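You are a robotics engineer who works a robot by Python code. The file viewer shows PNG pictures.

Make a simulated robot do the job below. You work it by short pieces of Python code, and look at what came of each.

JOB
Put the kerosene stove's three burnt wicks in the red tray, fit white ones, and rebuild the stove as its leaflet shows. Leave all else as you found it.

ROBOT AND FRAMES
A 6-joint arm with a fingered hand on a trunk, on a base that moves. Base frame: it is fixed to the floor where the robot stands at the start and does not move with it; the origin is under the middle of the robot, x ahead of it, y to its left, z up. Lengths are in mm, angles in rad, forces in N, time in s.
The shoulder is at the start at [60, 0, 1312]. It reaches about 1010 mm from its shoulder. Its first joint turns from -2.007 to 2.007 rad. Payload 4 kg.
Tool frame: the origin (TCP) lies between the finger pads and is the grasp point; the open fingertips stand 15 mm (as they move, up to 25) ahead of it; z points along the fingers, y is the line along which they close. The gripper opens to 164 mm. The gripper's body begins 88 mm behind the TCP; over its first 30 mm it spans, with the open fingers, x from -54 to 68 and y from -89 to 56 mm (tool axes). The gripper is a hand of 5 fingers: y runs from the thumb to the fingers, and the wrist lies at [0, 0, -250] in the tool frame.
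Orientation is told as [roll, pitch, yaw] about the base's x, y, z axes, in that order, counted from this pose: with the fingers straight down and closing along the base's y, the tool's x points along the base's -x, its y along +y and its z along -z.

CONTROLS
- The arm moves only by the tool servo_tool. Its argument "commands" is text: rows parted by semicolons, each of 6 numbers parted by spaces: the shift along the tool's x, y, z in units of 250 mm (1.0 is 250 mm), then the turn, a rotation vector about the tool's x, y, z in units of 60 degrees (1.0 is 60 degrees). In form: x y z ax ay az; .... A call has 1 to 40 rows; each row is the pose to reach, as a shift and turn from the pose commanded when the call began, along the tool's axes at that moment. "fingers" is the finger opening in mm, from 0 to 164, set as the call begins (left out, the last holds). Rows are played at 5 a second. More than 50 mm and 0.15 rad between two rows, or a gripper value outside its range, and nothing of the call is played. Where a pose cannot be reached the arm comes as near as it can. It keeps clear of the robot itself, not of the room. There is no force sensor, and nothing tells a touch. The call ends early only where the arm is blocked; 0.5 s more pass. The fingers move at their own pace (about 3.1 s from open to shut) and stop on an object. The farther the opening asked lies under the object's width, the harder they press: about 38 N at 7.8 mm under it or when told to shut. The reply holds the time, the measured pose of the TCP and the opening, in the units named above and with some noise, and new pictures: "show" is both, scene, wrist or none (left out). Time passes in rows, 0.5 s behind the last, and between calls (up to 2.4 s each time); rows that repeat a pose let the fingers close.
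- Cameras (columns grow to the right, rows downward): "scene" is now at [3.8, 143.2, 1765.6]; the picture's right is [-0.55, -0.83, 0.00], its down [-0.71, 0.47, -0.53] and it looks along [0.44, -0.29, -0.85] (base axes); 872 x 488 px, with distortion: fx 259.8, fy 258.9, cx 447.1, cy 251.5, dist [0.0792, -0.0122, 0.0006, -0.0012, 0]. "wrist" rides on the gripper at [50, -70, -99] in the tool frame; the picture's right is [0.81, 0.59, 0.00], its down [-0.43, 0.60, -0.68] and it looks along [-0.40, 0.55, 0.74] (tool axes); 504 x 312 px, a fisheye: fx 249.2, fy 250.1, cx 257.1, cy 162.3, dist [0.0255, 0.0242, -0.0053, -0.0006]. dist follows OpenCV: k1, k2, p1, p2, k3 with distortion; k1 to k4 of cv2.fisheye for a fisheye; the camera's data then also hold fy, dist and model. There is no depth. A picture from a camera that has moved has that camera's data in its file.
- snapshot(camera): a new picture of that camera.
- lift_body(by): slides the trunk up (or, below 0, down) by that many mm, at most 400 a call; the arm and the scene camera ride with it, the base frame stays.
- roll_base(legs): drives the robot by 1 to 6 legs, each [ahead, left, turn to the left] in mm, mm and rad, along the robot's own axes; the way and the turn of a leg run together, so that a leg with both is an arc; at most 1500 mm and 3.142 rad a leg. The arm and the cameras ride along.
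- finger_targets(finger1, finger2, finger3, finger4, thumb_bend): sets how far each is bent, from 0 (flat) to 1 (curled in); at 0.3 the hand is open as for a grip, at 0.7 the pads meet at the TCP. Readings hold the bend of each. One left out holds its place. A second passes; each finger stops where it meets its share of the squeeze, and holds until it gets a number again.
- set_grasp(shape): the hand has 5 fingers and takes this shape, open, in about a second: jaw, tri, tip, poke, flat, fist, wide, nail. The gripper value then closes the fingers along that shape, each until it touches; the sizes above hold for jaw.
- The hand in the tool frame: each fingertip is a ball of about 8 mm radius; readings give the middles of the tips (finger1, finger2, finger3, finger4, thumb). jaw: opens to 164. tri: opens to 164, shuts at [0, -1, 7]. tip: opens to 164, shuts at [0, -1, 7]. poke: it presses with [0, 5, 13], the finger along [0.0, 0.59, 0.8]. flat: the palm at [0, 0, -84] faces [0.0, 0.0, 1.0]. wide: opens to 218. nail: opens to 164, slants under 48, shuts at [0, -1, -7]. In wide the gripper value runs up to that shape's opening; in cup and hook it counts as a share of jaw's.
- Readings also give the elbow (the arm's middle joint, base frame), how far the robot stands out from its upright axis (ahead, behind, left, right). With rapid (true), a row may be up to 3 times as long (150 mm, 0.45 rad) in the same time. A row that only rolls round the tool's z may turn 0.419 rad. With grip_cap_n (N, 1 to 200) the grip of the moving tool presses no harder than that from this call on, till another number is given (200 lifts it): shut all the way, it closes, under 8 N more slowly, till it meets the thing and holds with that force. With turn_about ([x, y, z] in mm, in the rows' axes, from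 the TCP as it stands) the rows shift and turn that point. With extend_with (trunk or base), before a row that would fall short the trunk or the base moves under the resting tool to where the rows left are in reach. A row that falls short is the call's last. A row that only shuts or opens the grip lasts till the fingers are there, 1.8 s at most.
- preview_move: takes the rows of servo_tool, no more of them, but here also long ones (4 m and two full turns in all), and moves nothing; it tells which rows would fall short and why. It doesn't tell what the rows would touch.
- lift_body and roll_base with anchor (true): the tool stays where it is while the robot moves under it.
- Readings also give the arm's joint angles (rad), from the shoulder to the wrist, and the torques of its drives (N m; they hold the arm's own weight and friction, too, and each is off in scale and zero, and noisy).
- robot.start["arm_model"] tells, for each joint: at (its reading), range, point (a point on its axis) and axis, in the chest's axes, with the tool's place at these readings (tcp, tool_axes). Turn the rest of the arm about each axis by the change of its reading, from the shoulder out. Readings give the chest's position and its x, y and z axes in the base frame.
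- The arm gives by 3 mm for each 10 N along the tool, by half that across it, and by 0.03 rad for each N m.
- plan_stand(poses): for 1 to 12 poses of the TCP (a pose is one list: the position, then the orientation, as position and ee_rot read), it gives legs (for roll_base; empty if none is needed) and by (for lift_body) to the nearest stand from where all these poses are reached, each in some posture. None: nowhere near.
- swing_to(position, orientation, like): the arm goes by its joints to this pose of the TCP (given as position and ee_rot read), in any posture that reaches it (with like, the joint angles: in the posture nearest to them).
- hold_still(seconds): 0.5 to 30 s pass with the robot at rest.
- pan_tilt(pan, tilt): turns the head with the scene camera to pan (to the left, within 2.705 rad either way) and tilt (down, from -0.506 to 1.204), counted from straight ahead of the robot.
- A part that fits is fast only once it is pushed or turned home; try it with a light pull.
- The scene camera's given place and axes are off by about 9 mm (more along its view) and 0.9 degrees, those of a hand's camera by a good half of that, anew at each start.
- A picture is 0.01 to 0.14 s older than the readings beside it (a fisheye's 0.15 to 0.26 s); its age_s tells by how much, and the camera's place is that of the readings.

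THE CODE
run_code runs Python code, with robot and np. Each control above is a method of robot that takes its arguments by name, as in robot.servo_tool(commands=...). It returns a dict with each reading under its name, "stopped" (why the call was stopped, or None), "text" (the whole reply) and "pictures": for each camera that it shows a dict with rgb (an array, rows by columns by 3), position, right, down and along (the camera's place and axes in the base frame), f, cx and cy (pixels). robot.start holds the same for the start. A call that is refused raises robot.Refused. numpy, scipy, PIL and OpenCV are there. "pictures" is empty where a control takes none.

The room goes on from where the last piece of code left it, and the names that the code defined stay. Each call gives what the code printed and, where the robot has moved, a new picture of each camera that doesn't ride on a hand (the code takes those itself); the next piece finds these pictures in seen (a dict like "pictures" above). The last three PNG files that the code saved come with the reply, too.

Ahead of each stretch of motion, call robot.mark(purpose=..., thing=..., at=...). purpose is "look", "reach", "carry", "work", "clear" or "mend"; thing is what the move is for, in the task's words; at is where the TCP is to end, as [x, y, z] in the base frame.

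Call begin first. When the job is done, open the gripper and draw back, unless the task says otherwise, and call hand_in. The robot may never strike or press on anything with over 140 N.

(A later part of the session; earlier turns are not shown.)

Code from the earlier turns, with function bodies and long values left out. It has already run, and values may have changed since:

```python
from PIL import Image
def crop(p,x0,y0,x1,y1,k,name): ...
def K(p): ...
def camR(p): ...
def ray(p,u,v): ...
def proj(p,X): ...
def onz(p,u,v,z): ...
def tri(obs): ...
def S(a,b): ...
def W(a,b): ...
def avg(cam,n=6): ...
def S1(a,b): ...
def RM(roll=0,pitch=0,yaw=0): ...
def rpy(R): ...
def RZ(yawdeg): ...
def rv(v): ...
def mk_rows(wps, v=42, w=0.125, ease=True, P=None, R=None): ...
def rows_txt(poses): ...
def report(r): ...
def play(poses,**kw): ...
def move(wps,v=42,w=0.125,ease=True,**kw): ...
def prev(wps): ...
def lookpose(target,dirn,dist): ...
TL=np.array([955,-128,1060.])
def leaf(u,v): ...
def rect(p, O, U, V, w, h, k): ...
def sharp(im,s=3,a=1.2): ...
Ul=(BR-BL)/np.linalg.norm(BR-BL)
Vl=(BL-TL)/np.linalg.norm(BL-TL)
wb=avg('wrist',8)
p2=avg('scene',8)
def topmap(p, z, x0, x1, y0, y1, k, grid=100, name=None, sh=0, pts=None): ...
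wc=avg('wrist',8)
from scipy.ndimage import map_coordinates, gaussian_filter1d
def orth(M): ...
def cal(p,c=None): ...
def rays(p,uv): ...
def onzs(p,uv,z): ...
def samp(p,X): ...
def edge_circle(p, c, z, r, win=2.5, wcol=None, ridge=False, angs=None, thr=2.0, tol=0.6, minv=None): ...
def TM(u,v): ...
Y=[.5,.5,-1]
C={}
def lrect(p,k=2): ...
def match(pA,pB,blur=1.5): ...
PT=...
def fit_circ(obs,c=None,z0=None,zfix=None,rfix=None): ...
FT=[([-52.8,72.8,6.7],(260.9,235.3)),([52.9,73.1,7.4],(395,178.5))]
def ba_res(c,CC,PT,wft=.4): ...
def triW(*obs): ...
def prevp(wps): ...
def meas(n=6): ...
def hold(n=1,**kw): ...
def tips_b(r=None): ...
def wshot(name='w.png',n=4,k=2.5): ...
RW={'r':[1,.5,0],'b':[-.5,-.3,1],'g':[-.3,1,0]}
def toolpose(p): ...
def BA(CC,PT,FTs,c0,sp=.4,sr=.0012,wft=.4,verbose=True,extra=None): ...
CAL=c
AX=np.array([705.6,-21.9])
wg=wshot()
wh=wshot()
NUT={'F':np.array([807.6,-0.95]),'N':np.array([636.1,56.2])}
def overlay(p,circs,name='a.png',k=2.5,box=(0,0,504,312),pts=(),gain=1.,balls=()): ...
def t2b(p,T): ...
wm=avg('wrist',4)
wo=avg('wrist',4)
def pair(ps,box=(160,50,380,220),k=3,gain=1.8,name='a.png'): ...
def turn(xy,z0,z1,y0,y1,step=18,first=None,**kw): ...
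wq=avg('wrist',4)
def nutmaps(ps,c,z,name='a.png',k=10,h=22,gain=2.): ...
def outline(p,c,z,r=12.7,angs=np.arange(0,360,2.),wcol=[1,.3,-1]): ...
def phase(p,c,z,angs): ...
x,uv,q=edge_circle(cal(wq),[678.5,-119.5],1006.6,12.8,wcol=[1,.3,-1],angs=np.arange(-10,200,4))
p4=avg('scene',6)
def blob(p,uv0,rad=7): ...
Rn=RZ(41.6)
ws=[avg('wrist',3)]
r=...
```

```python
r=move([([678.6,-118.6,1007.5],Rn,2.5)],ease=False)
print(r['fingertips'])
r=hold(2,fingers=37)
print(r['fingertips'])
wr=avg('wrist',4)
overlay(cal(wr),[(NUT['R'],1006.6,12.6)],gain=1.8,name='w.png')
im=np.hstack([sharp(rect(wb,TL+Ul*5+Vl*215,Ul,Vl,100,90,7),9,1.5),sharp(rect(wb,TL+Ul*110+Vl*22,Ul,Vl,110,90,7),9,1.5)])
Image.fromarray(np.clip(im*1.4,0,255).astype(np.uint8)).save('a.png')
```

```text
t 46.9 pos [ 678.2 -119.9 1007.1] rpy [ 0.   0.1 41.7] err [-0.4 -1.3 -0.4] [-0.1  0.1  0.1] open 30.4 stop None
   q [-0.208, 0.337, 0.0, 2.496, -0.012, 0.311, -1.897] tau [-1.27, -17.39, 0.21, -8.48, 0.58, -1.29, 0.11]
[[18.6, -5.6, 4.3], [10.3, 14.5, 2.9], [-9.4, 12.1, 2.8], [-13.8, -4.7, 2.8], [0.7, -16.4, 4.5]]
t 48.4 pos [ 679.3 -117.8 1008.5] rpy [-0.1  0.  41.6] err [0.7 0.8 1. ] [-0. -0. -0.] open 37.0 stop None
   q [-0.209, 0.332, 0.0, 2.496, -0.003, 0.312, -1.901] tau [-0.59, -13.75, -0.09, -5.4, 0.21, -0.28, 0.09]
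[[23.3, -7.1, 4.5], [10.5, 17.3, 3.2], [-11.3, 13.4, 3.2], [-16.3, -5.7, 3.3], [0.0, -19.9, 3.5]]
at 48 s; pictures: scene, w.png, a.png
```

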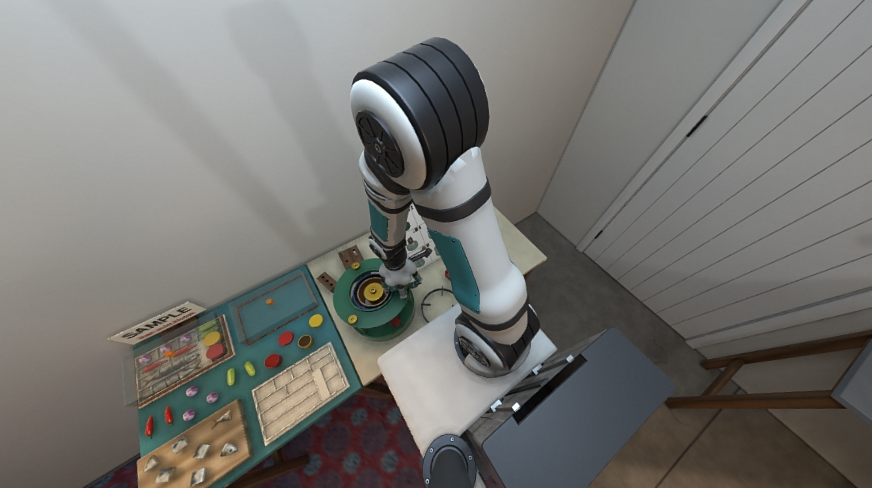

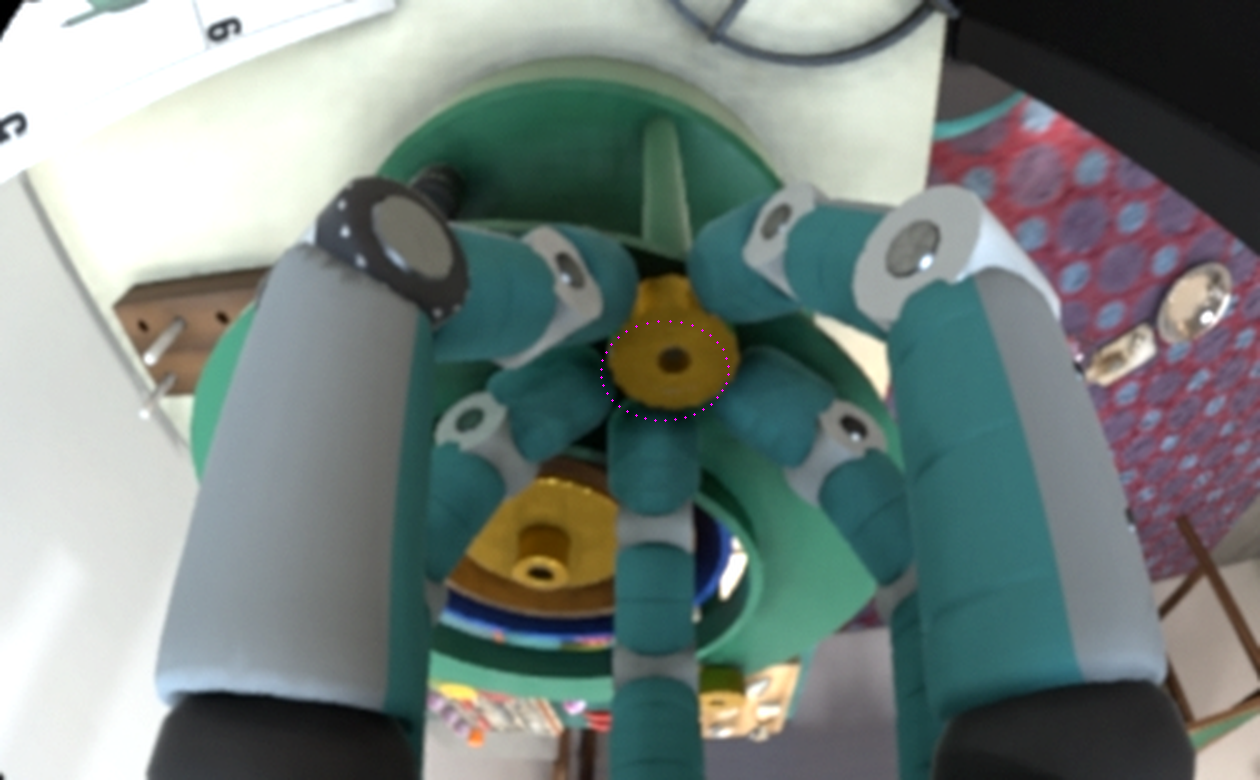

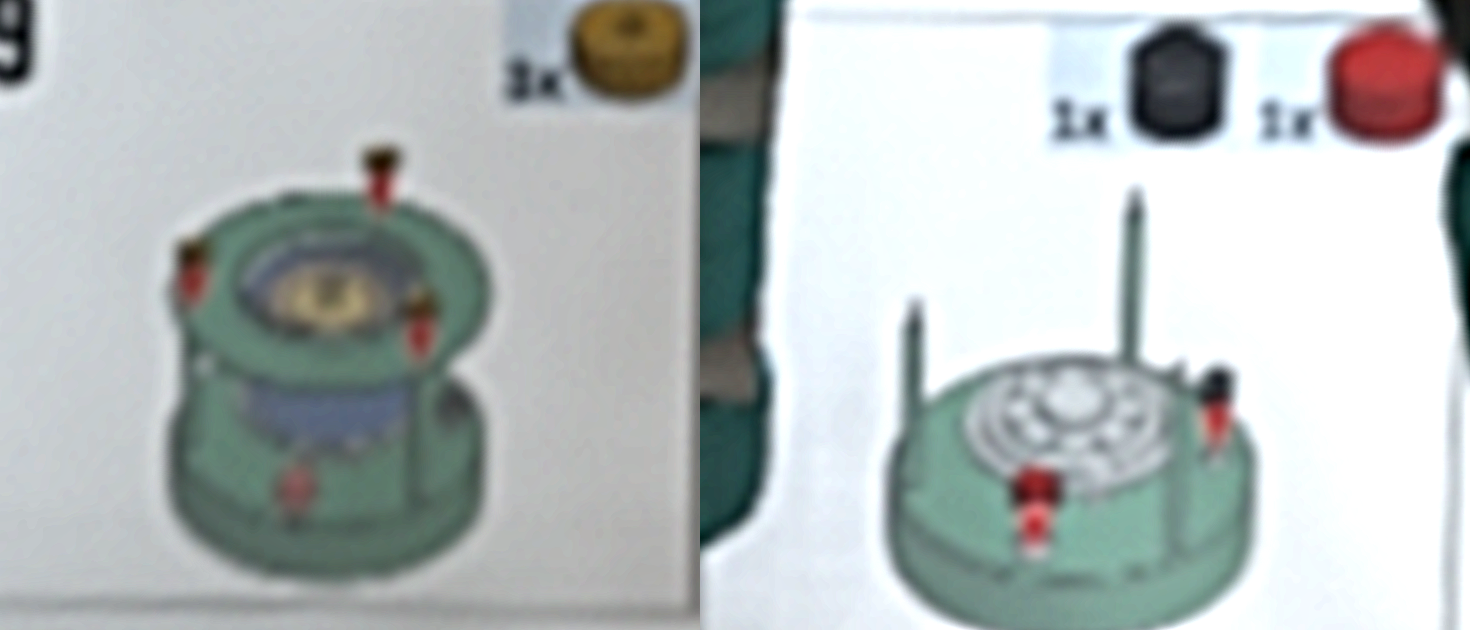

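```python
def find_nut(p,c0,z=1006.6,show=True,name='a.png'):
    q=cal(p); d=np.array(c0)-q['position'][:2]; a0=np.degrees(np.arctan2(d[1],d[0]))
    c=np.array(c0,float)
    for win in [4,2]:
        x,uv,st=edge_circle(q,c,z,12.7,win=win,wcol=[1,.3,-1],angs=a0+np.arange(-110,111,3),tol=.5); c=x[:2]
    ph=phase(q,c,z,a0+np.arange(-110,111,2.))[3]
    print('nut',x,st,'phase',ph[1:])
    return c
c_=find_nut(wr,[677,-122])
nutmaps([wc,wq,wr],NUT['R'],1006.6,gain=1.5)
print(wr['age_s'])
```

```text
nut [ 677.08 -122.75   12.63] (74, 0.14) phase (np.float64(0.14), np.float64(7.5))
0.17
at 48 s; pictures: a.png
```

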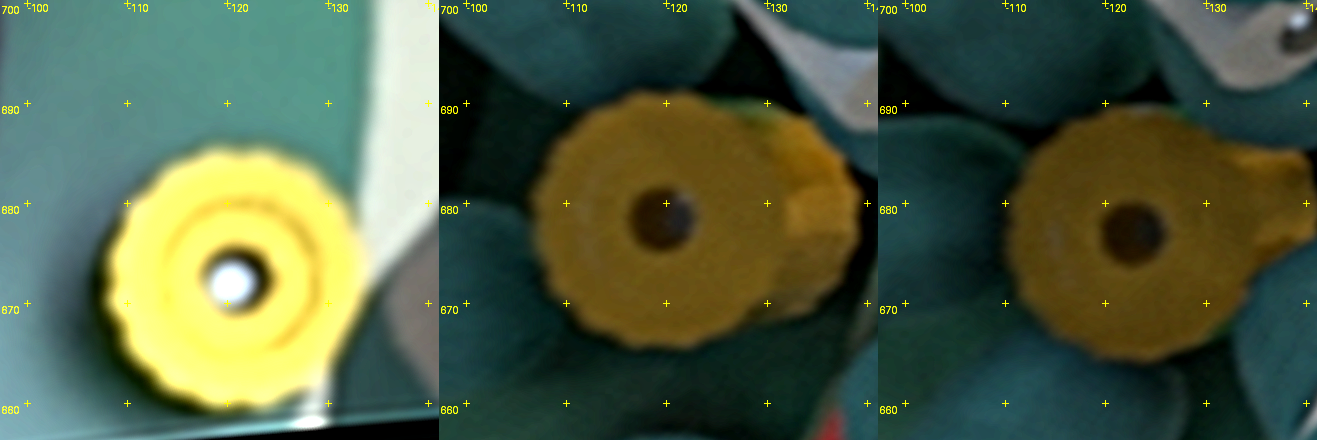

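```python
cn=np.array([677.6,-121.2])
r=move([([*cn,1006.8],Rn,2)],ease=False)
print(r['fingertips'])
w_=avg('wrist',3); cn2=find_nut(w_,cn); print(toolpose(w_)[0])
if np.linalg.norm(cn2-cn)<3: cn=cn2
robot.mark(purpose="work",thing="right-hand brass nut",at=[*cn,1006])
r=play([(np.array([*cn,1006.5]),Rn)]*3,fingers=12,grip_cap_n=20)
r=move([([*cn,1002.5],Rn,2)],ease=False)
def lag(r):
    t=np.array(r['fingertips']); a=np.degrees(np.arctan2(t[:,1],t[:,0]))
    print('   lag',((a-[-18,54,126,198,270]+180)%360-180).round(0),'R',np.hypot(t[:,0],t[:,1]).round(1),'z',t[:,2])
lag(r)
ws=[avg('wrist',3)]
for y in [50,58,66]:
    r=turn(cn,1002.5,1002.5,y-8,y,step=4); lag(r); ws.append(avg('wrist',3))
nutmaps(ws,cn,1006.6,gain=2.2,k=7.5)
pair([ws[0],ws[-1]],name='b.png')
```

```text
t 49.8 pos [ 678.9 -121.1 1008.3] rpy [-0.1  0.  41.6] err [1.3 0.1 1.5] [-0. -0. -0.] open 35.1 stop None
   q [-0.204, 0.335, 0.0, 2.499, -0.003, 0.305, -1.906] tau [0.14, -14.09, 0.31, -4.92, 0.16, -0.17, 0.18]
[[20.0, -5.6, 3.9], [11.0, 17.7, 3.4], [-11.3, 13.4, 3.2], [-17.4, -6.9, 1.8], [0.2, -19.8, 4.0]]
nut [ 677.08 -121.17   12.69] (74, 0.13) phase (np.float64(0.13), np.float64(8.7))
[ 677.3  -120.74 1007.73]
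t 50.9 pos [ 677.2 -118.7 1006.8] rpy [-0.1  0.  41.6] err [0.1 2.5 0.3] [-0. -0. -0.] open 30.4 stop None
   q [-0.206, 0.335, 0.0, 2.499, 0.0, 0.305, -1.908] tau [-0.43, -11.76, 0.03, -3.56, 0.03, 0.15, 0.19]
t 51.5 pos [ 677.3 -118.8 1006.6] rpy [ 0.   0.  41.7] err [0.2 2.4 4.1] [0.  0.  0.1] open 30.7 stop None
   q [-0.204, 0.339, 0.0, 2.498, 0.0, 0.304, -1.911] tau [0.99, -9.36, -0.01, -1.84, -0.03, -0.11, 0.08]
   lag [ 2.  3. -3. -2. -1.] R [20.8 16.9 14.6 14.8 19.3] z [3.9 4.2 2.2 5.1 4. ]
t 52.3 pos [ 676.9 -118.6 1006.4] rpy [ 0.1 -0.1 49.8] err [-0.2  2.6  3.9] [ 0.1  0.  -0.2] open 30.7 stop None
   q [-0.204, 0.339, 0.0, 2.498, 0.007, 0.304, -2.059] tau [1.14, -9.13, 0.09, -1.31, -0.19, -0.15, 0.04]
   lag [ 4.  6.  3.  7. -1.] R [20.  17.2 14.8 14.2 19.3] z [4.4 4.  1.6 3.9 4. ]
t 52.9 pos [ 676.5 -120.  1007.6] rpy [-0.1 -0.1 57.5] err [-0.6  1.2  5.1] [ 0.1 -0.1 -0.5] open 30.7 stop None
   q [-0.204, 0.337, 0.0, 2.499, 0.007, 0.304, -2.194] tau [1.83, -9.7, 0.4, -2.87, -0.39, -0.46, 0.04]
   lag [ 0.  6.  1.  6. -1.] R [20.7 17.7 14.9 13.2 19.3] z [4.5 4.2 1.9 4.2 4. ]
t 53.7 pos [ 676.1 -120.1 1007.5] rpy [ 0.2  0.1 65.8] err [-1.   1.1  5. ] [-0.   0.2 -0.2] open 30.7 stop None
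   q [-0.204, 0.339, 0.0, 2.499, 0.005, 0.305, -2.339] tau [1.6, -10.14, 0.09, -3.03, -0.57, -0.33, 0.02]
   lag [-0.  5. -3.  6. -1.] R [21.5 16.9 14.5 15.  19.3] z [3.6 4.3 2.3 3.4 4. ]
at 54 s; pictures: scene, a.png, b.png
```

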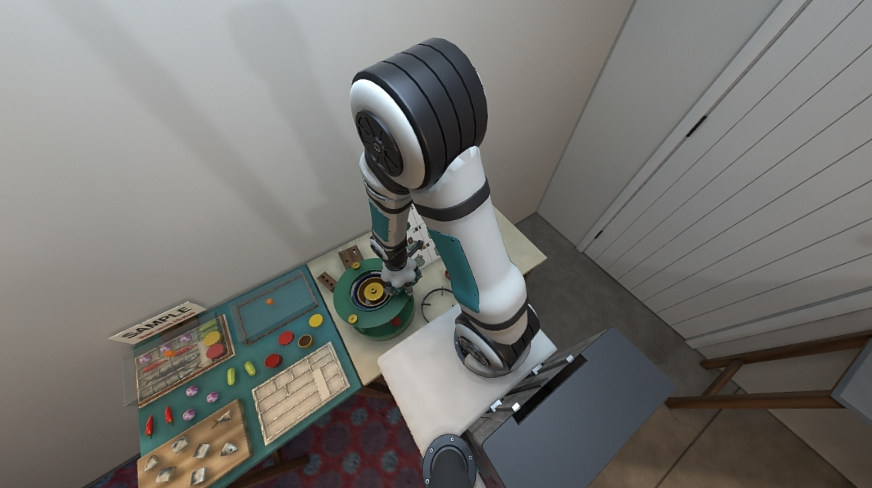

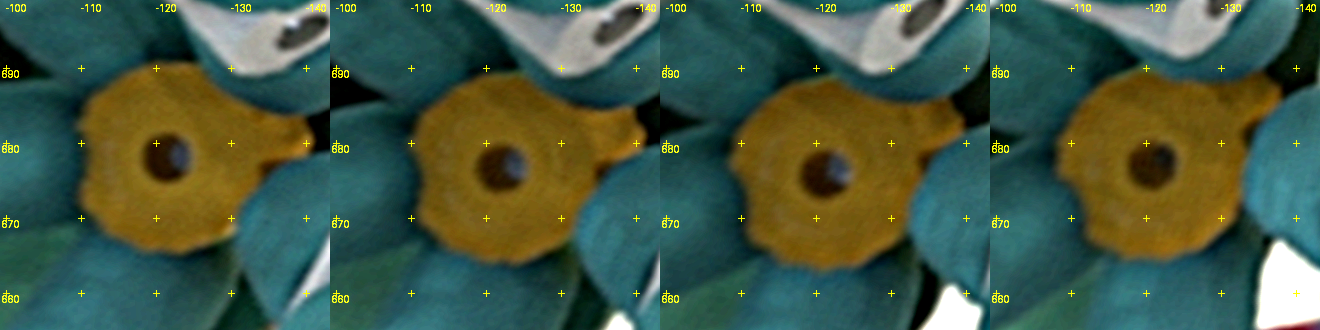

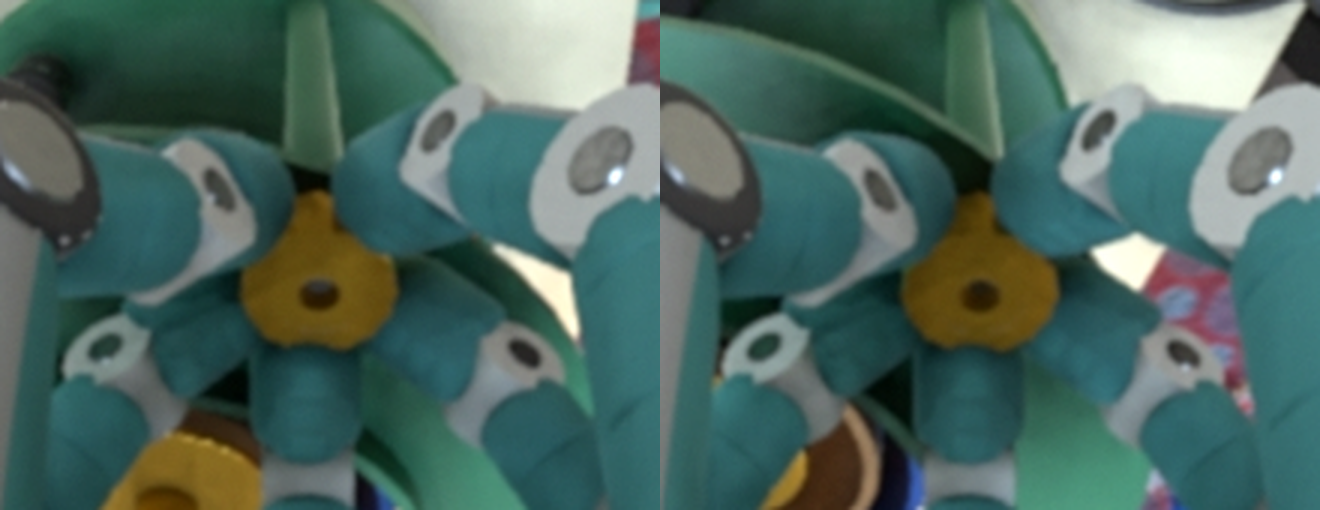

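```python
r=turn(cn,1003.5,1006.5,66,100,step=12); lag(r)
w_a=avg('wrist',3)
r=move([([*cn,1010],None,2)],ease=False); lag(r)
w_b=avg('wrist',3)
pair([w_a,w_b],name='b.png')
print(r['text'])
```

```text
t 54.7 pos [ 675.8 -120.3 1008. ] rpy [ 0.3  0.  99.8] err [-1.3  0.9  1.5] [-0.   0.3 -0.2] open 30.4 stop None
   q [-0.202, 0.335, 0.0, 2.501, 0.01, 0.311, -2.937] tau [1.89, -12.95, 0.02, -6.51, -0.42, -0.97, 0.13]
   lag [-3. -5. -5. -6. -1.] R [20.8 18.2 13.6 15.3 19.3] z [3.3 5.6 2.1 5.6 4. ]
t 55.4 pos [ 676.2 -121.6 1009. ] rpy [ 0.3 -0.1 99.8] err [-0.9 -0.4 -1. ] [ 0.1  0.3 -0.2] open 30.0 stop None
   q [-0.201, 0.33, 0.0, 2.503, 0.014, 0.312, -2.941] tau [1.82, -14.98, -0.12, -6.64, -0.09, -0.63, 0.11]
   lag [-2. -5. -4. -6. -1.] R [21.7 18.2 14.8 13.8 19.3] z [3.8 5.6 2.1 5.4 4. ]
time: 55.4
position: [676.2, -121.6, 1009.0]
ee_rot: [0.005, -0.002, 1.741]
opening: 30.0
shape: jaw
bend: [0.65, 0.66, 0.69, 0.68, 0.63]
fingertips: [[20.4, -7.3, 3.8], [11.8, 13.8, 5.6], [-7.9, 12.5, 2.1], [-13.5, -2.9, 5.4], [-0.2, -19.3, 4.0]]
joint angles: [-0.201, 0.33, 0.0, 2.503, 0.014, 0.312, -2.941]
joint torques: [1.82, -14.98, -0.12, -6.64, -0.09, -0.63, 0.11]
elbow: [526.4, -183.9, 1631.9]
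joints allow a turn about the tool's z of: [5.934, 0.0]
trunk travel left (down, up): [-840.0, 150.0]
robot x, y, heading: [331.2, -251.2, 0.184]
stands out: [461.0, 322.0, 308.0, 308.0]
chest position: [329.7, -248.4, 1311.5]
chest axes: [[0.9833, 0.1821, -0.0009], [-0.1821, 0.9833, -0.0016], [0.0006, 0.0017, 1.0]]
head pan, tilt: [-0.588, 1.016]
at 55 s; pictures: scene, b.png
```

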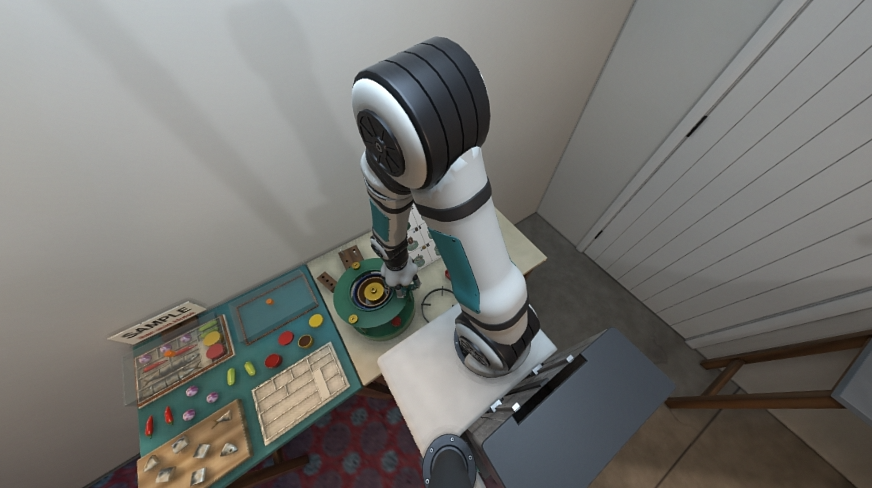

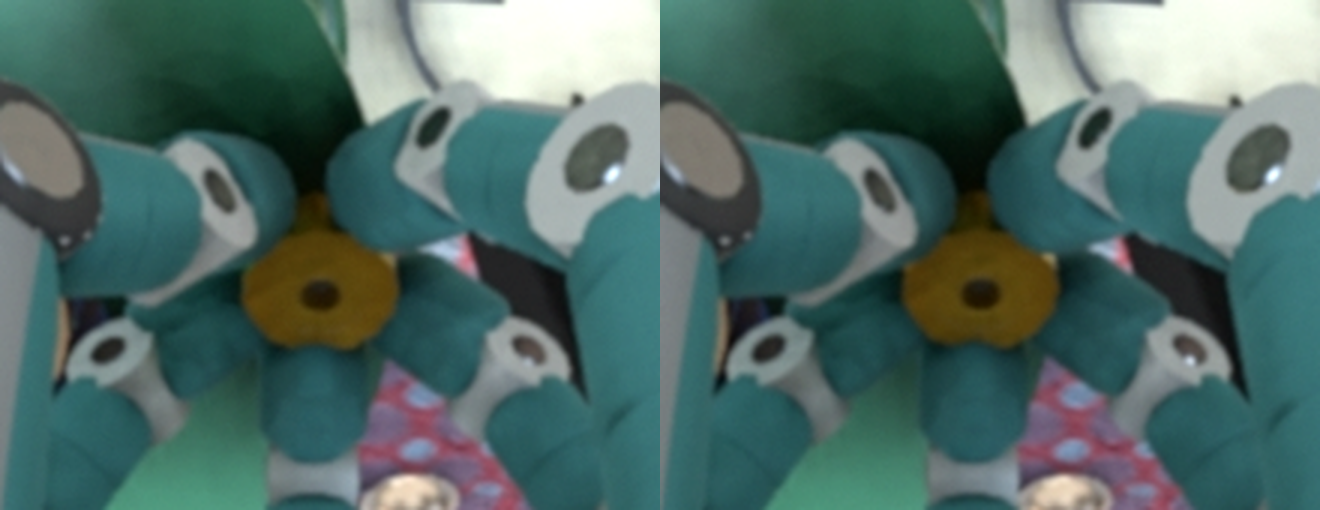

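```python
def spin(y0,y1,step=23):
    n=int(np.ceil(abs(y1-y0)/step)); return [y0+(y1-y0)*(i+1)/n for i in range(n)]
def Pz(xy,z): return np.array([xy[0],xy[1],z],float)
poses=[(Pz(cn,z),RZ(100)) for z in [1008.5,1008.5,1012,1018,1023]]+[(Pz(cn,1023),RZ(y)) for y in spin(100,-230)]
r=play(poses,fingers=42); lag(r)
w_=avg('wrist',3)
for z in [1006.6,1008.6]: c_=find_nut(w_,cn,z)
overlay(cal(w_),[(cn,1006.6,12.6)],k=5,box=(160,50,380,220),gain=1.8,balls=t2b(w_,r['fingertips']))
```

```text
t 59.8 pos [ 677.6 -120.3 1022.3] rpy [  0.3   0.  129.6] err [ 0.5  0.9 -0.7] [-0.2  0.3 -0.4] open 42.2 stop None
   q [-0.206, 0.284, 0.0, 2.503, -0.003, 0.36, 2.843] tau [-0.16, -12.63, -0.12, -5.46, 0.21, -0.14, 0.16]
   lag [ 1. -1. -1. -0. -1.] R [29.4 28.4 28.3 28.  28.4] z [6.2 6.  6.3 6.7 5.8]
nut [ 674.96 -124.3    12.7 ] (74, 0.15) phase (np.float64(0.15), np.float64(-2.0))
nut [ 676.43 -124.1    12.46] (74, 0.14) phase (np.float64(0.15), np.float64(-2.0))
at 60 s; pictures: scene, a.png
```

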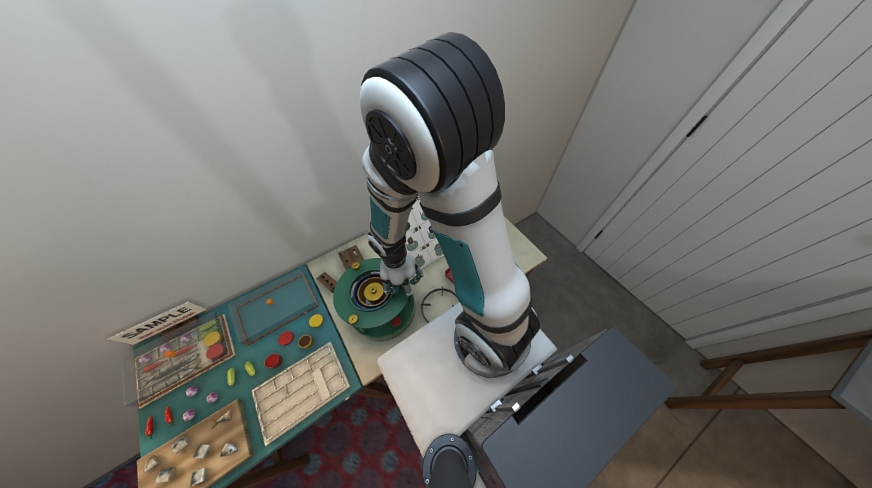

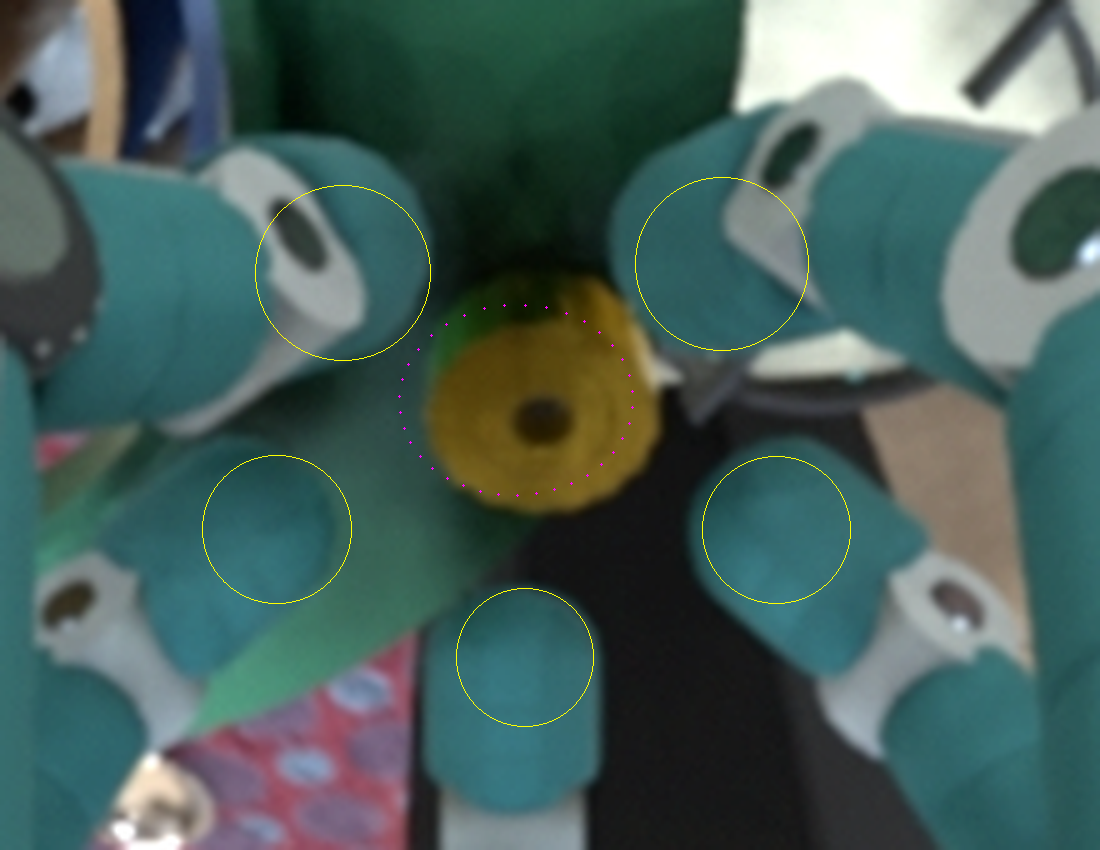

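```python
w_last=w_
geo={'disc':(980.6,31.1,Y),'brown':(982.5,48.55,'r'),'blue':(985.9,61.08,'b'),'collar':(1001.8,69.4,'g')}
for p_ in [wh,wg]:
  for n,(z,r_,w_) in geo.items():
    rid=isinstance(w_,str)
    if p_ is wh and n=='collar': continue
    x,uv,q=edge_circle(cal(p_),AX,z,r_,wcol=RW[w_] if rid else w_,ridge=rid,win=3 if rid else 2.5,tol=.5)
    print(n,x,q); C[n].append((p_,uv))
x,uv,q=edge_circle(cal(wm),[674,-121.8],1006.6,12.7,win=2,wcol=[1,.3,-1],angs=35+np.arange(-100,111,3),tol=.5); print(x,q)
C['nutR'].append((wm,uv))
# fingertip symmetry: middle of finger3's pad in the narrow hand
FT2=FT+[([-15.5,21.0,6.2],(160+513/5-.5,50+646/5-.5))]
CC=[C[n] for n in ['disc','brown','blue','collar','plate','nutF','nutN','nutR']]
c,G=BA(CC,PT,FT2,CAL,wft=.5)
```

```text
disc [705.56 -22.68  30.96] (89, 0.2)
brown [705.52 -22.59  48.52] (87, 0.13)
blue [705.54 -22.56  61.07] (52, 0.19)
disc [705.84 -21.56  31.17] (90, 0.17)
brown [705.84 -21.37  48.86] (75, 0.21)
blue [705.9  -21.27  61.42] (64, 0.17)
collar [705.85 -21.23  69.82] (65, 0.17)
[ 673.04 -122.22   12.74] (71, 0.13)
cal [-3.06  1.66  9.62] [ 0.12 -0.11  0.08] sd [0.45 0.7  0.85] [0.06 0.1  0.11] cost 159.0 tool [-7.02  4.48  5.93]
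view err [[0.4, -0.8, 1.5, -0.3, -0.4, 0.1], [-0.6, -0.4, -2.0, 0.0, 1.0, 0.0], [0.7, 0.3, 0.7, -0.7, -0.3, 0.0], [0.4, 1.2, 0.7, 0.4, -0.0, -0.0], [-0.5, -0.6, -0.8, 0.2, 0.0, -0.0], [-0.4, 0.3, -0.4, -0.0, 0.0, 0.0], [-0.1, -0.1, 0.0, -0.0, -0.1, -0.2], [0.4, -0.1, -0.3, -0.4, -0.1, 0.1], [-0.3, 0.2, 0.2, 0.2, 0.0, -0.1]]
[[ 705.62  -22.14  980.88   31.02    0.34    0.34    1.17    0.16]
 [ 705.57  -22.12  982.94   48.45    0.34    0.34    1.16    0.25]
 [ 705.62  -22.11  986.4    60.92    0.34    0.34    1.15    0.31]
 [ 705.6   -22.12 1002.21   69.2     0.34    0.34    1.11    0.35]
 [ 705.21  -21.96  992.01  119.31    0.38    0.37    1.25    0.69]
 [ 807.54   -1.1  1007.21   12.65    0.72    0.53    1.19    0.1 ]
 [ 636.09   55.75 1006.7    12.44    0.51    0.58    1.14    0.1 ]
 [ 673.31 -121.62 1005.57   12.78    0.54    0.42    1.21    0.08]]
at 60 s; pictures: none, as the robot has not moved
```

```python
CAL=c
cn=np.array([675.5,-124.0])
r=move([(Pz(cn,1016),None,4),(Pz(cn,1008),None,4)],ease=False,fingers=37); lag(r)
w_=avg('wrist',3); c_=find_nut(w_,cn,1007); print(toolpose(w_)[0], c_-toolpose(w_)[0][:2])
if np.linalg.norm(c_-cn)<2.5: cn=(cn+c_)/2
r=play([(Pz(cn,1007.5),RZ(-230))]*3,fingers=12,grip_cap_n=10); lag(r)
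wA=avg('wrist',3)
r=turn(cn,1007,1008,-230,-140,step=15,first=7); lag(r)
wB=avg('wrist',3)
r=turn(cn,1008,1009,-140,-50,step=15); lag(r)
wC=avg('wrist',3)
pair([wA,wB,wC],box=(200,70,320,190),k=3.6)
```

```text
t 60.9 pos [ 675.2 -123.4 1010. ] rpy [  0.2   0.1 129.9] err [-0.3  0.6  2. ] [-0.2  0.1 -0.1] open 36.4 stop None
   q [-0.199, 0.328, 0.0, 2.505, -0.007, 0.314, 2.834] tau [-0.72, -12.48, -0.12, -3.64, 0.08, -0.32, 0.14]
   lag [ 1.  1. -3.  0.  0.] R [26.7 25.7 26.1 26.1 26.3] z [6.9 6.7 7.4 5.8 6.3]
nut [ 677.55 -123.15   12.49] (74, 0.16) phase (np.float64(0.18), np.float64(-0.0))
[ 676.34 -123.74 1009.49] [1.21 0.6 ]
t 61.9 pos [ 677.2 -123.5 1008.1] rpy [ -0.1   0.2 129.8] err [0.7 0.1 0.6] [-0.1 -0.2 -0.2] open 25.5 stop None
   q [-0.201, 0.332, 0.0, 2.503, -0.009, 0.305, 2.838] tau [-0.57, -11.69, 0.02, -3.84, 0.32, -0.22, 0.1]
   lag [ 0.  1.  3. -3. -2.] R [19.2 19.1 18.4 18.4 18. ] z [4.6 5.8 5.3 4.8 5.1]
t 63.9 pos [ 677.9 -123.9 1008.3] rpy [   0.2   -0.1 -140. ] err [ 1.4 -0.3  0.3] [-0.2 -0.1  0. ] open 25.5 stop None
   q [-0.197, 0.33, 0.0, 2.506, -0.009, 0.305, 1.26] tau [-0.59, -14.15, -0.26, -5.59, 0.48, -0.52, 0.02]
   lag [-4.  3. -1. -6. -2.] R [18.1 18.9 17.8 17.3 18. ] z [5.2 5.2 4.7 5.1 5.1]
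t 65.5 pos [ 677.4 -123.1 1008.9] rpy [ -0.1  -0.2 -49.8] err [ 0.9  0.5 -0.1] [-0.2 -0.   0.2] open 24.8 stop None
   q [-0.197, 0.328, 0.0, 2.505, -0.007, 0.309, -0.314] tau [-2.08, -13.52, 0.06, -2.75, 0.46, 0.38, 0.17]
   lag [ 0.  2.  3. -1. -2.] R [17.9 18.3 18.4 17.2 18. ] z [6.  5.  4.2 4.4 5.1]
at 65 s; pictures: scene, a.png
```

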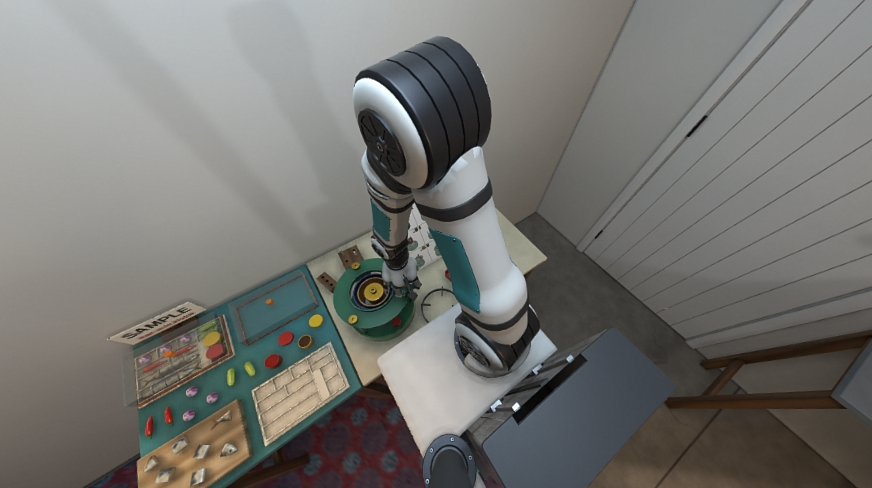

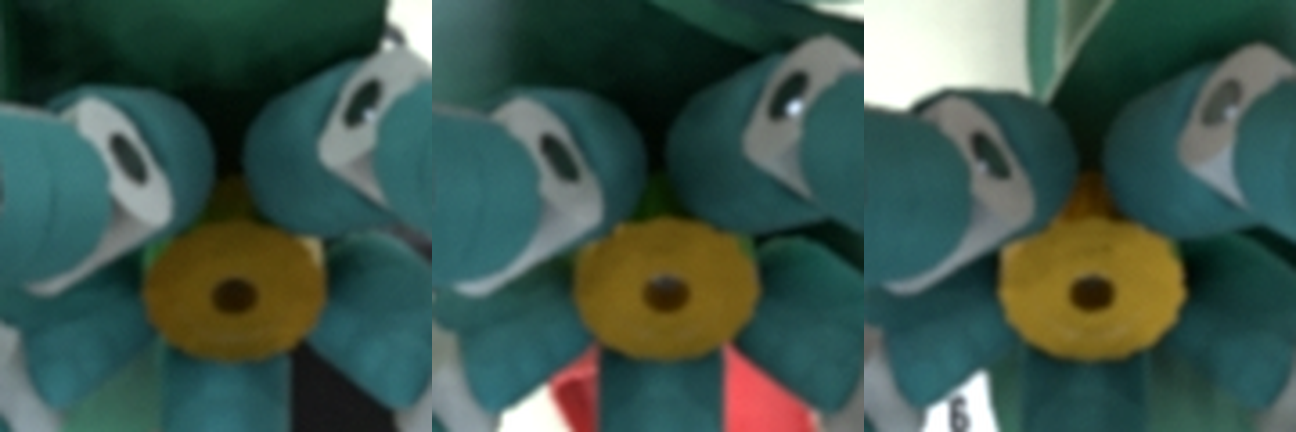

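```python
cn=np.array([677.2,-123.6])
r=turn(cn,1009.5,1011.5,-50,98,step=19); lag(r)
wA=avg('wrist',3)
r=move([(Pz(cn,1013.5),None,2.1)],ease=False); lag(r)
wB=avg('wrist',3)
pair([wA,wB])
```

```text
t 67.5 pos [ 678.5 -123.3 1011.4] rpy [ 0.1  0.1 97.9] err [ 1.3  0.3 -0.1] [-0.1  0.1 -0.1] open 25.4 stop None
   q [-0.194, 0.325, 0.0, 2.505, 0.0, 0.314, -2.902] tau [1.11, -14.9, -0.21, -4.4, 0.08, 0.19, 0.13]
   lag [  4. -12.   4.   2.  -2.] R [17.7 18.3 18.2 18.  18. ] z [5.9 5.3 5.1 5.4 5.1]
t 68.0 pos [ 678.5 -123.5 1011.9] rpy [ 0.2  0.1 97.6] err [ 1.3  0.1 -1.6] [-0.1  0.2 -0.4] open 25.4 stop None
   q [-0.194, 0.323, 0.0, 2.505, 0.0, 0.316, -2.901] tau [1.06, -17.17, 0.04, -5.54, -0.02, 0.1, 0.09]
   lag [  4. -12.   4.   2.  -2.] R [17.7 17.1 18.2 18.  18. ] z [5.9 4.6 5.1 5.4 5.1]
at 68 s; pictures: scene, a.png
```

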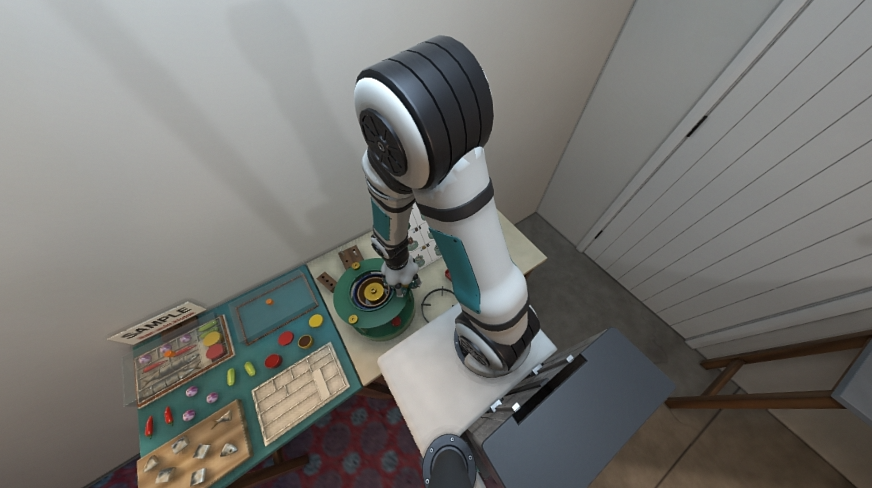

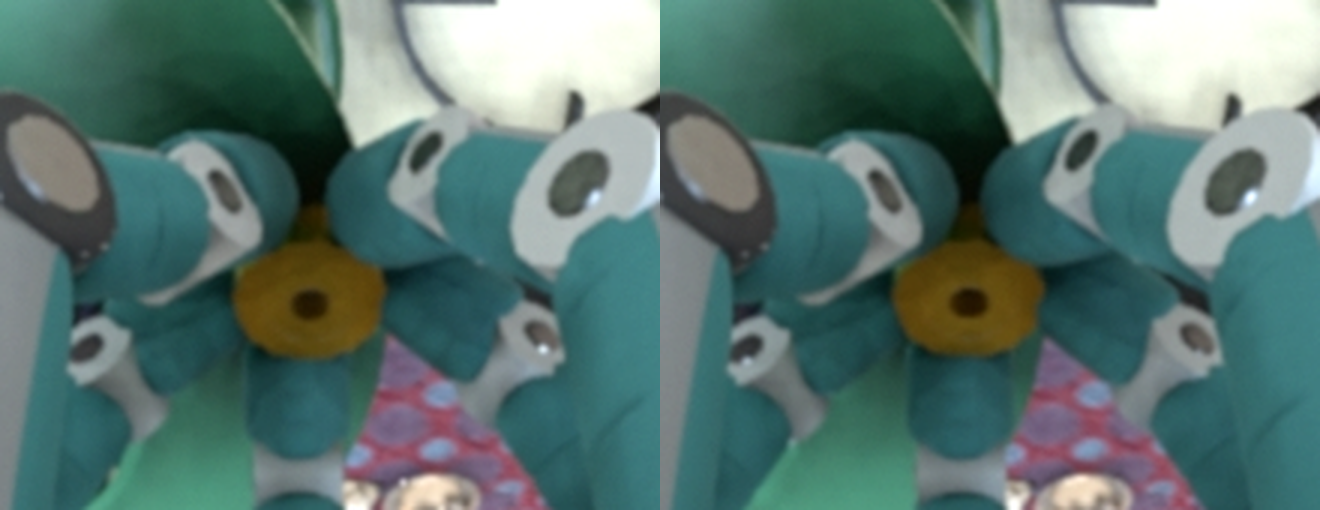

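```python
def rewind(cn,z0,z1,y0,y1,lift=10,op=37):
    ys=spin(y0,y1); n=len(ys)
    zs=[z0+lift*.8]+[z0+lift]*(n-3)+[z0+lift*.8,z1+lift*.4]
    poses=[(Pz(cn,z0),RZ(y0))]*2+[(Pz(cn,z0+lift*.4),RZ(y0))]+[(Pz(cn,z),RZ(y)) for z,y in zip(zs,ys)]+[(Pz(cn,z1),RZ(y1))]
    r=play(poses,fingers=op); lag(r); return r
r=rewind(cn,1011.5,1011,98,-230)
w_=avg('wrist',3); c_=find_nut(w_,cn,1010.3); print(toolpose(w_)[0], c_-toolpose(w_)[0][:2])
overlay(cal(w_),[(cn,1010.3,12.6)],k=5,box=(160,50,380,220),gain=1.8,balls=t2b(w_,r['fingertips']))
```

```text
Traceback (most recent call last):
  File "code44", line 7, in <module>
    r=rewind(cn,1011.5,1011,98,-230)
  File "code44", line 6, in rewind
    r=play(poses,fingers=op); lag(r); return r
  File "code8", line 44, in play
    r=robot.servo_tool(commands=rows_txt(ch),**kw)
Refused: row 4 steps farther than a row can; nothing moved
at 68 s; pictures: scene
```

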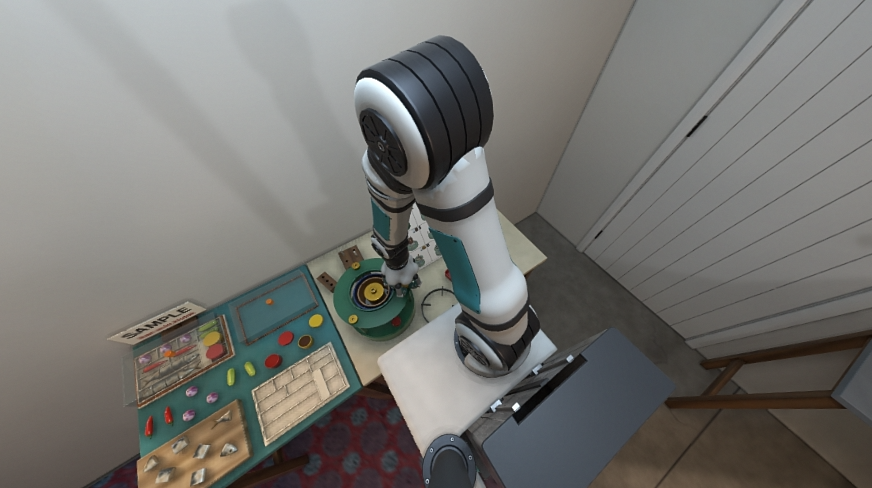

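```python
def rewind(cn,z0,z1,y0,y1,lift=9,op=37):
    zt=max(z0,z1)+lift
    poses=[(Pz(cn,z),RZ(y0)) for z in [z0,z0,z0+lift*.4,zt]]+[(Pz(cn,zt),RZ(y)) for y in spin(y0,y1)]+[(Pz(cn,(zt+z1)/2),RZ(y1)),(Pz(cn,z1),RZ(y1))]
    r=play(poses,fingers=op); lag(r); return r
r=rewind(cn,1011.5,1011,98,-230)
w_=avg('wrist',3); c_=find_nut(w_,cn,1010.3); print(toolpose(w_)[0], c_-toolpose(w_)[0][:2])
overlay(cal(w_),[(cn,1010.3,12.6)],k=5,box=(160,50,380,220),gain=1.8,balls=t2b(w_,r['fingertips']))
```

```text
t 72.6 pos [ 677.7 -123.3 1011.2] rpy [  0.    0.2 129.9] err [0.5 0.3 0.2] [-0.2 -0.1 -0.1] open 37.6 stop None
   q [-0.201, 0.319, 0.0, 2.508, -0.009, 0.312, 2.836] tau [0.56, -13.43, 0.15, -4.26, 0.08, -0.14, 0.08]
   lag [ 1. -2. -1.  1. -2.] R [25.5 25.6 26.1 26.8 27.2] z [5.8 6.4 5.  7.1 6.1]
nut [ 679.13 -123.26   12.35] (74, 0.14) phase (np.float64(0.14), np.float64(9.3))
[ 677.73 -123.48 1011.58] [1.4  0.22]
at 73 s; pictures: scene, a.png
```

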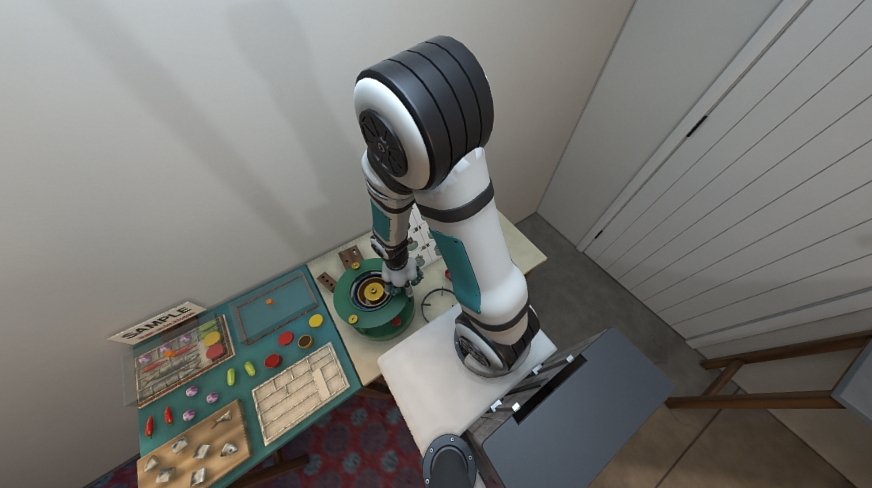

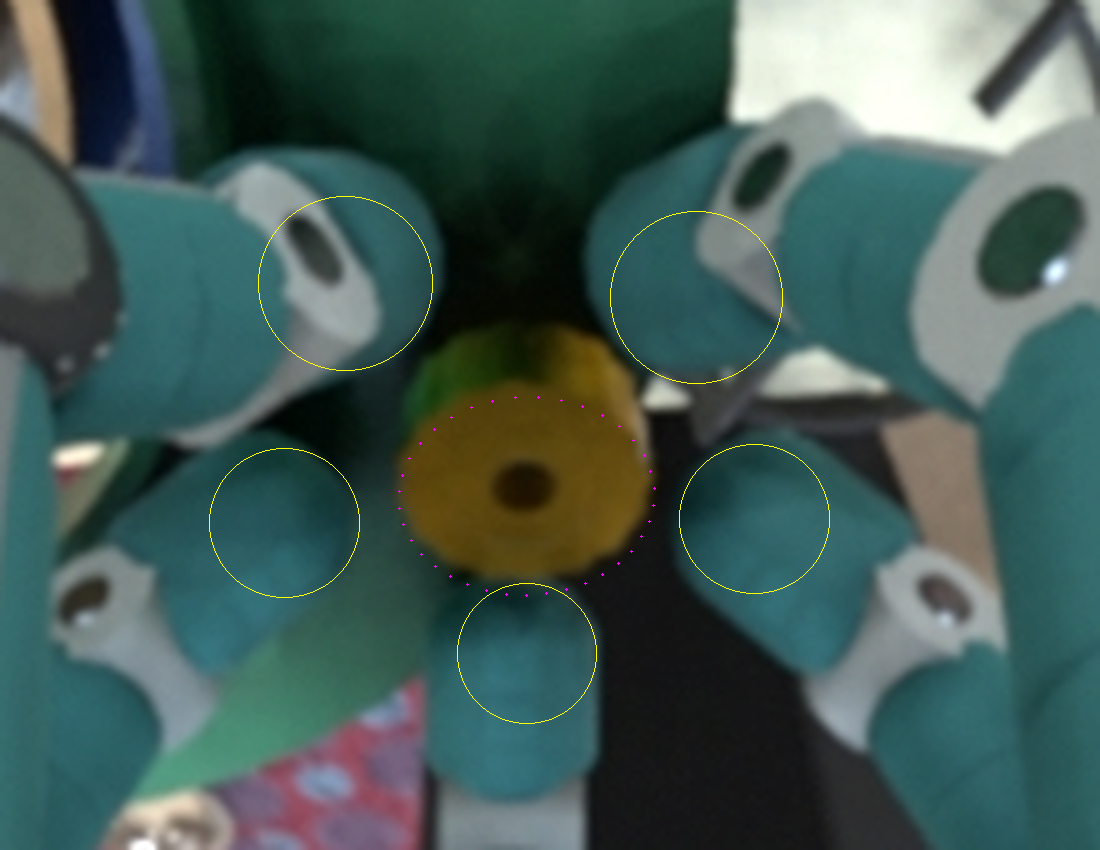

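```python
r=play([(Pz(cn,1010.5),RZ(-230))]*3,fingers=12,grip_cap_n=10); lag(r)
wA=avg('wrist',3)
r=turn(cn,1011.5,1013,-230,-66,step=21,first=8); lag(r)
wB=avg('wrist',3)
r=turn(cn,1013,1015,-66,98,step=21); lag(r)
wC=avg('wrist',3)
pair([wA,wB,wC],box=(200,70,320,190),k=3.6)
```

```text
t 73.9 pos [ 677.7 -123.5 1010.1] rpy [  0.    0.2 130. ] err [ 0.5  0.1 -0.4] [-0.2 -0.1  0. ] open 21.5 stop None
   q [-0.199, 0.325, 0.0, 2.506, -0.01, 0.309, 2.834] tau [-0.16, -14.18, -0.1, -5.1, 0.1, -0.51, 0.1]
   lag [ 2.  0. -0.  1.  1.] R [18.1 18.9 17.  17.1 18.2] z [7.2 6.  6.9 6.2 6.2]
t 76.1 pos [ 677.3 -124.3 1010.9] rpy [ -0.1  -0.3 -66. ] err [ 0.1 -0.7 -2.1] [-0.3 -0.1 -0. ] open 21.1 stop None
   q [-0.201, 0.319, 0.0, 2.508, -0.016, 0.314, -0.021] tau [-2.19, -15.78, 0.18, -7.08, 0.4, -0.4, 0.08]
   lag [-2.  0.  3.  0.  1.] R [18.  18.9 18.1 17.8 18.2] z [5.8 6.  6.9 7.3 6.2]
t 78.4 pos [ 678.3 -122.  1012.6] rpy [ 0.2  0.2 98.1] err [ 1.1  1.6 -2.4] [-0.2  0.2  0.1] open 21.1 stop None
   q [-0.199, 0.319, 0.0, 2.501, -0.003, 0.325, -2.897] tau [-0.36, -16.97, 0.1, -7.76, 0.18, -0.6, 0.11]
   lag [ 5.  1. -1. -2.  1.] R [19.4 18.8 17.4 17.2 18.2] z [6.7 5.7 5.  5.1 6.2]
at 78 s; pictures: scene, a.png
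```

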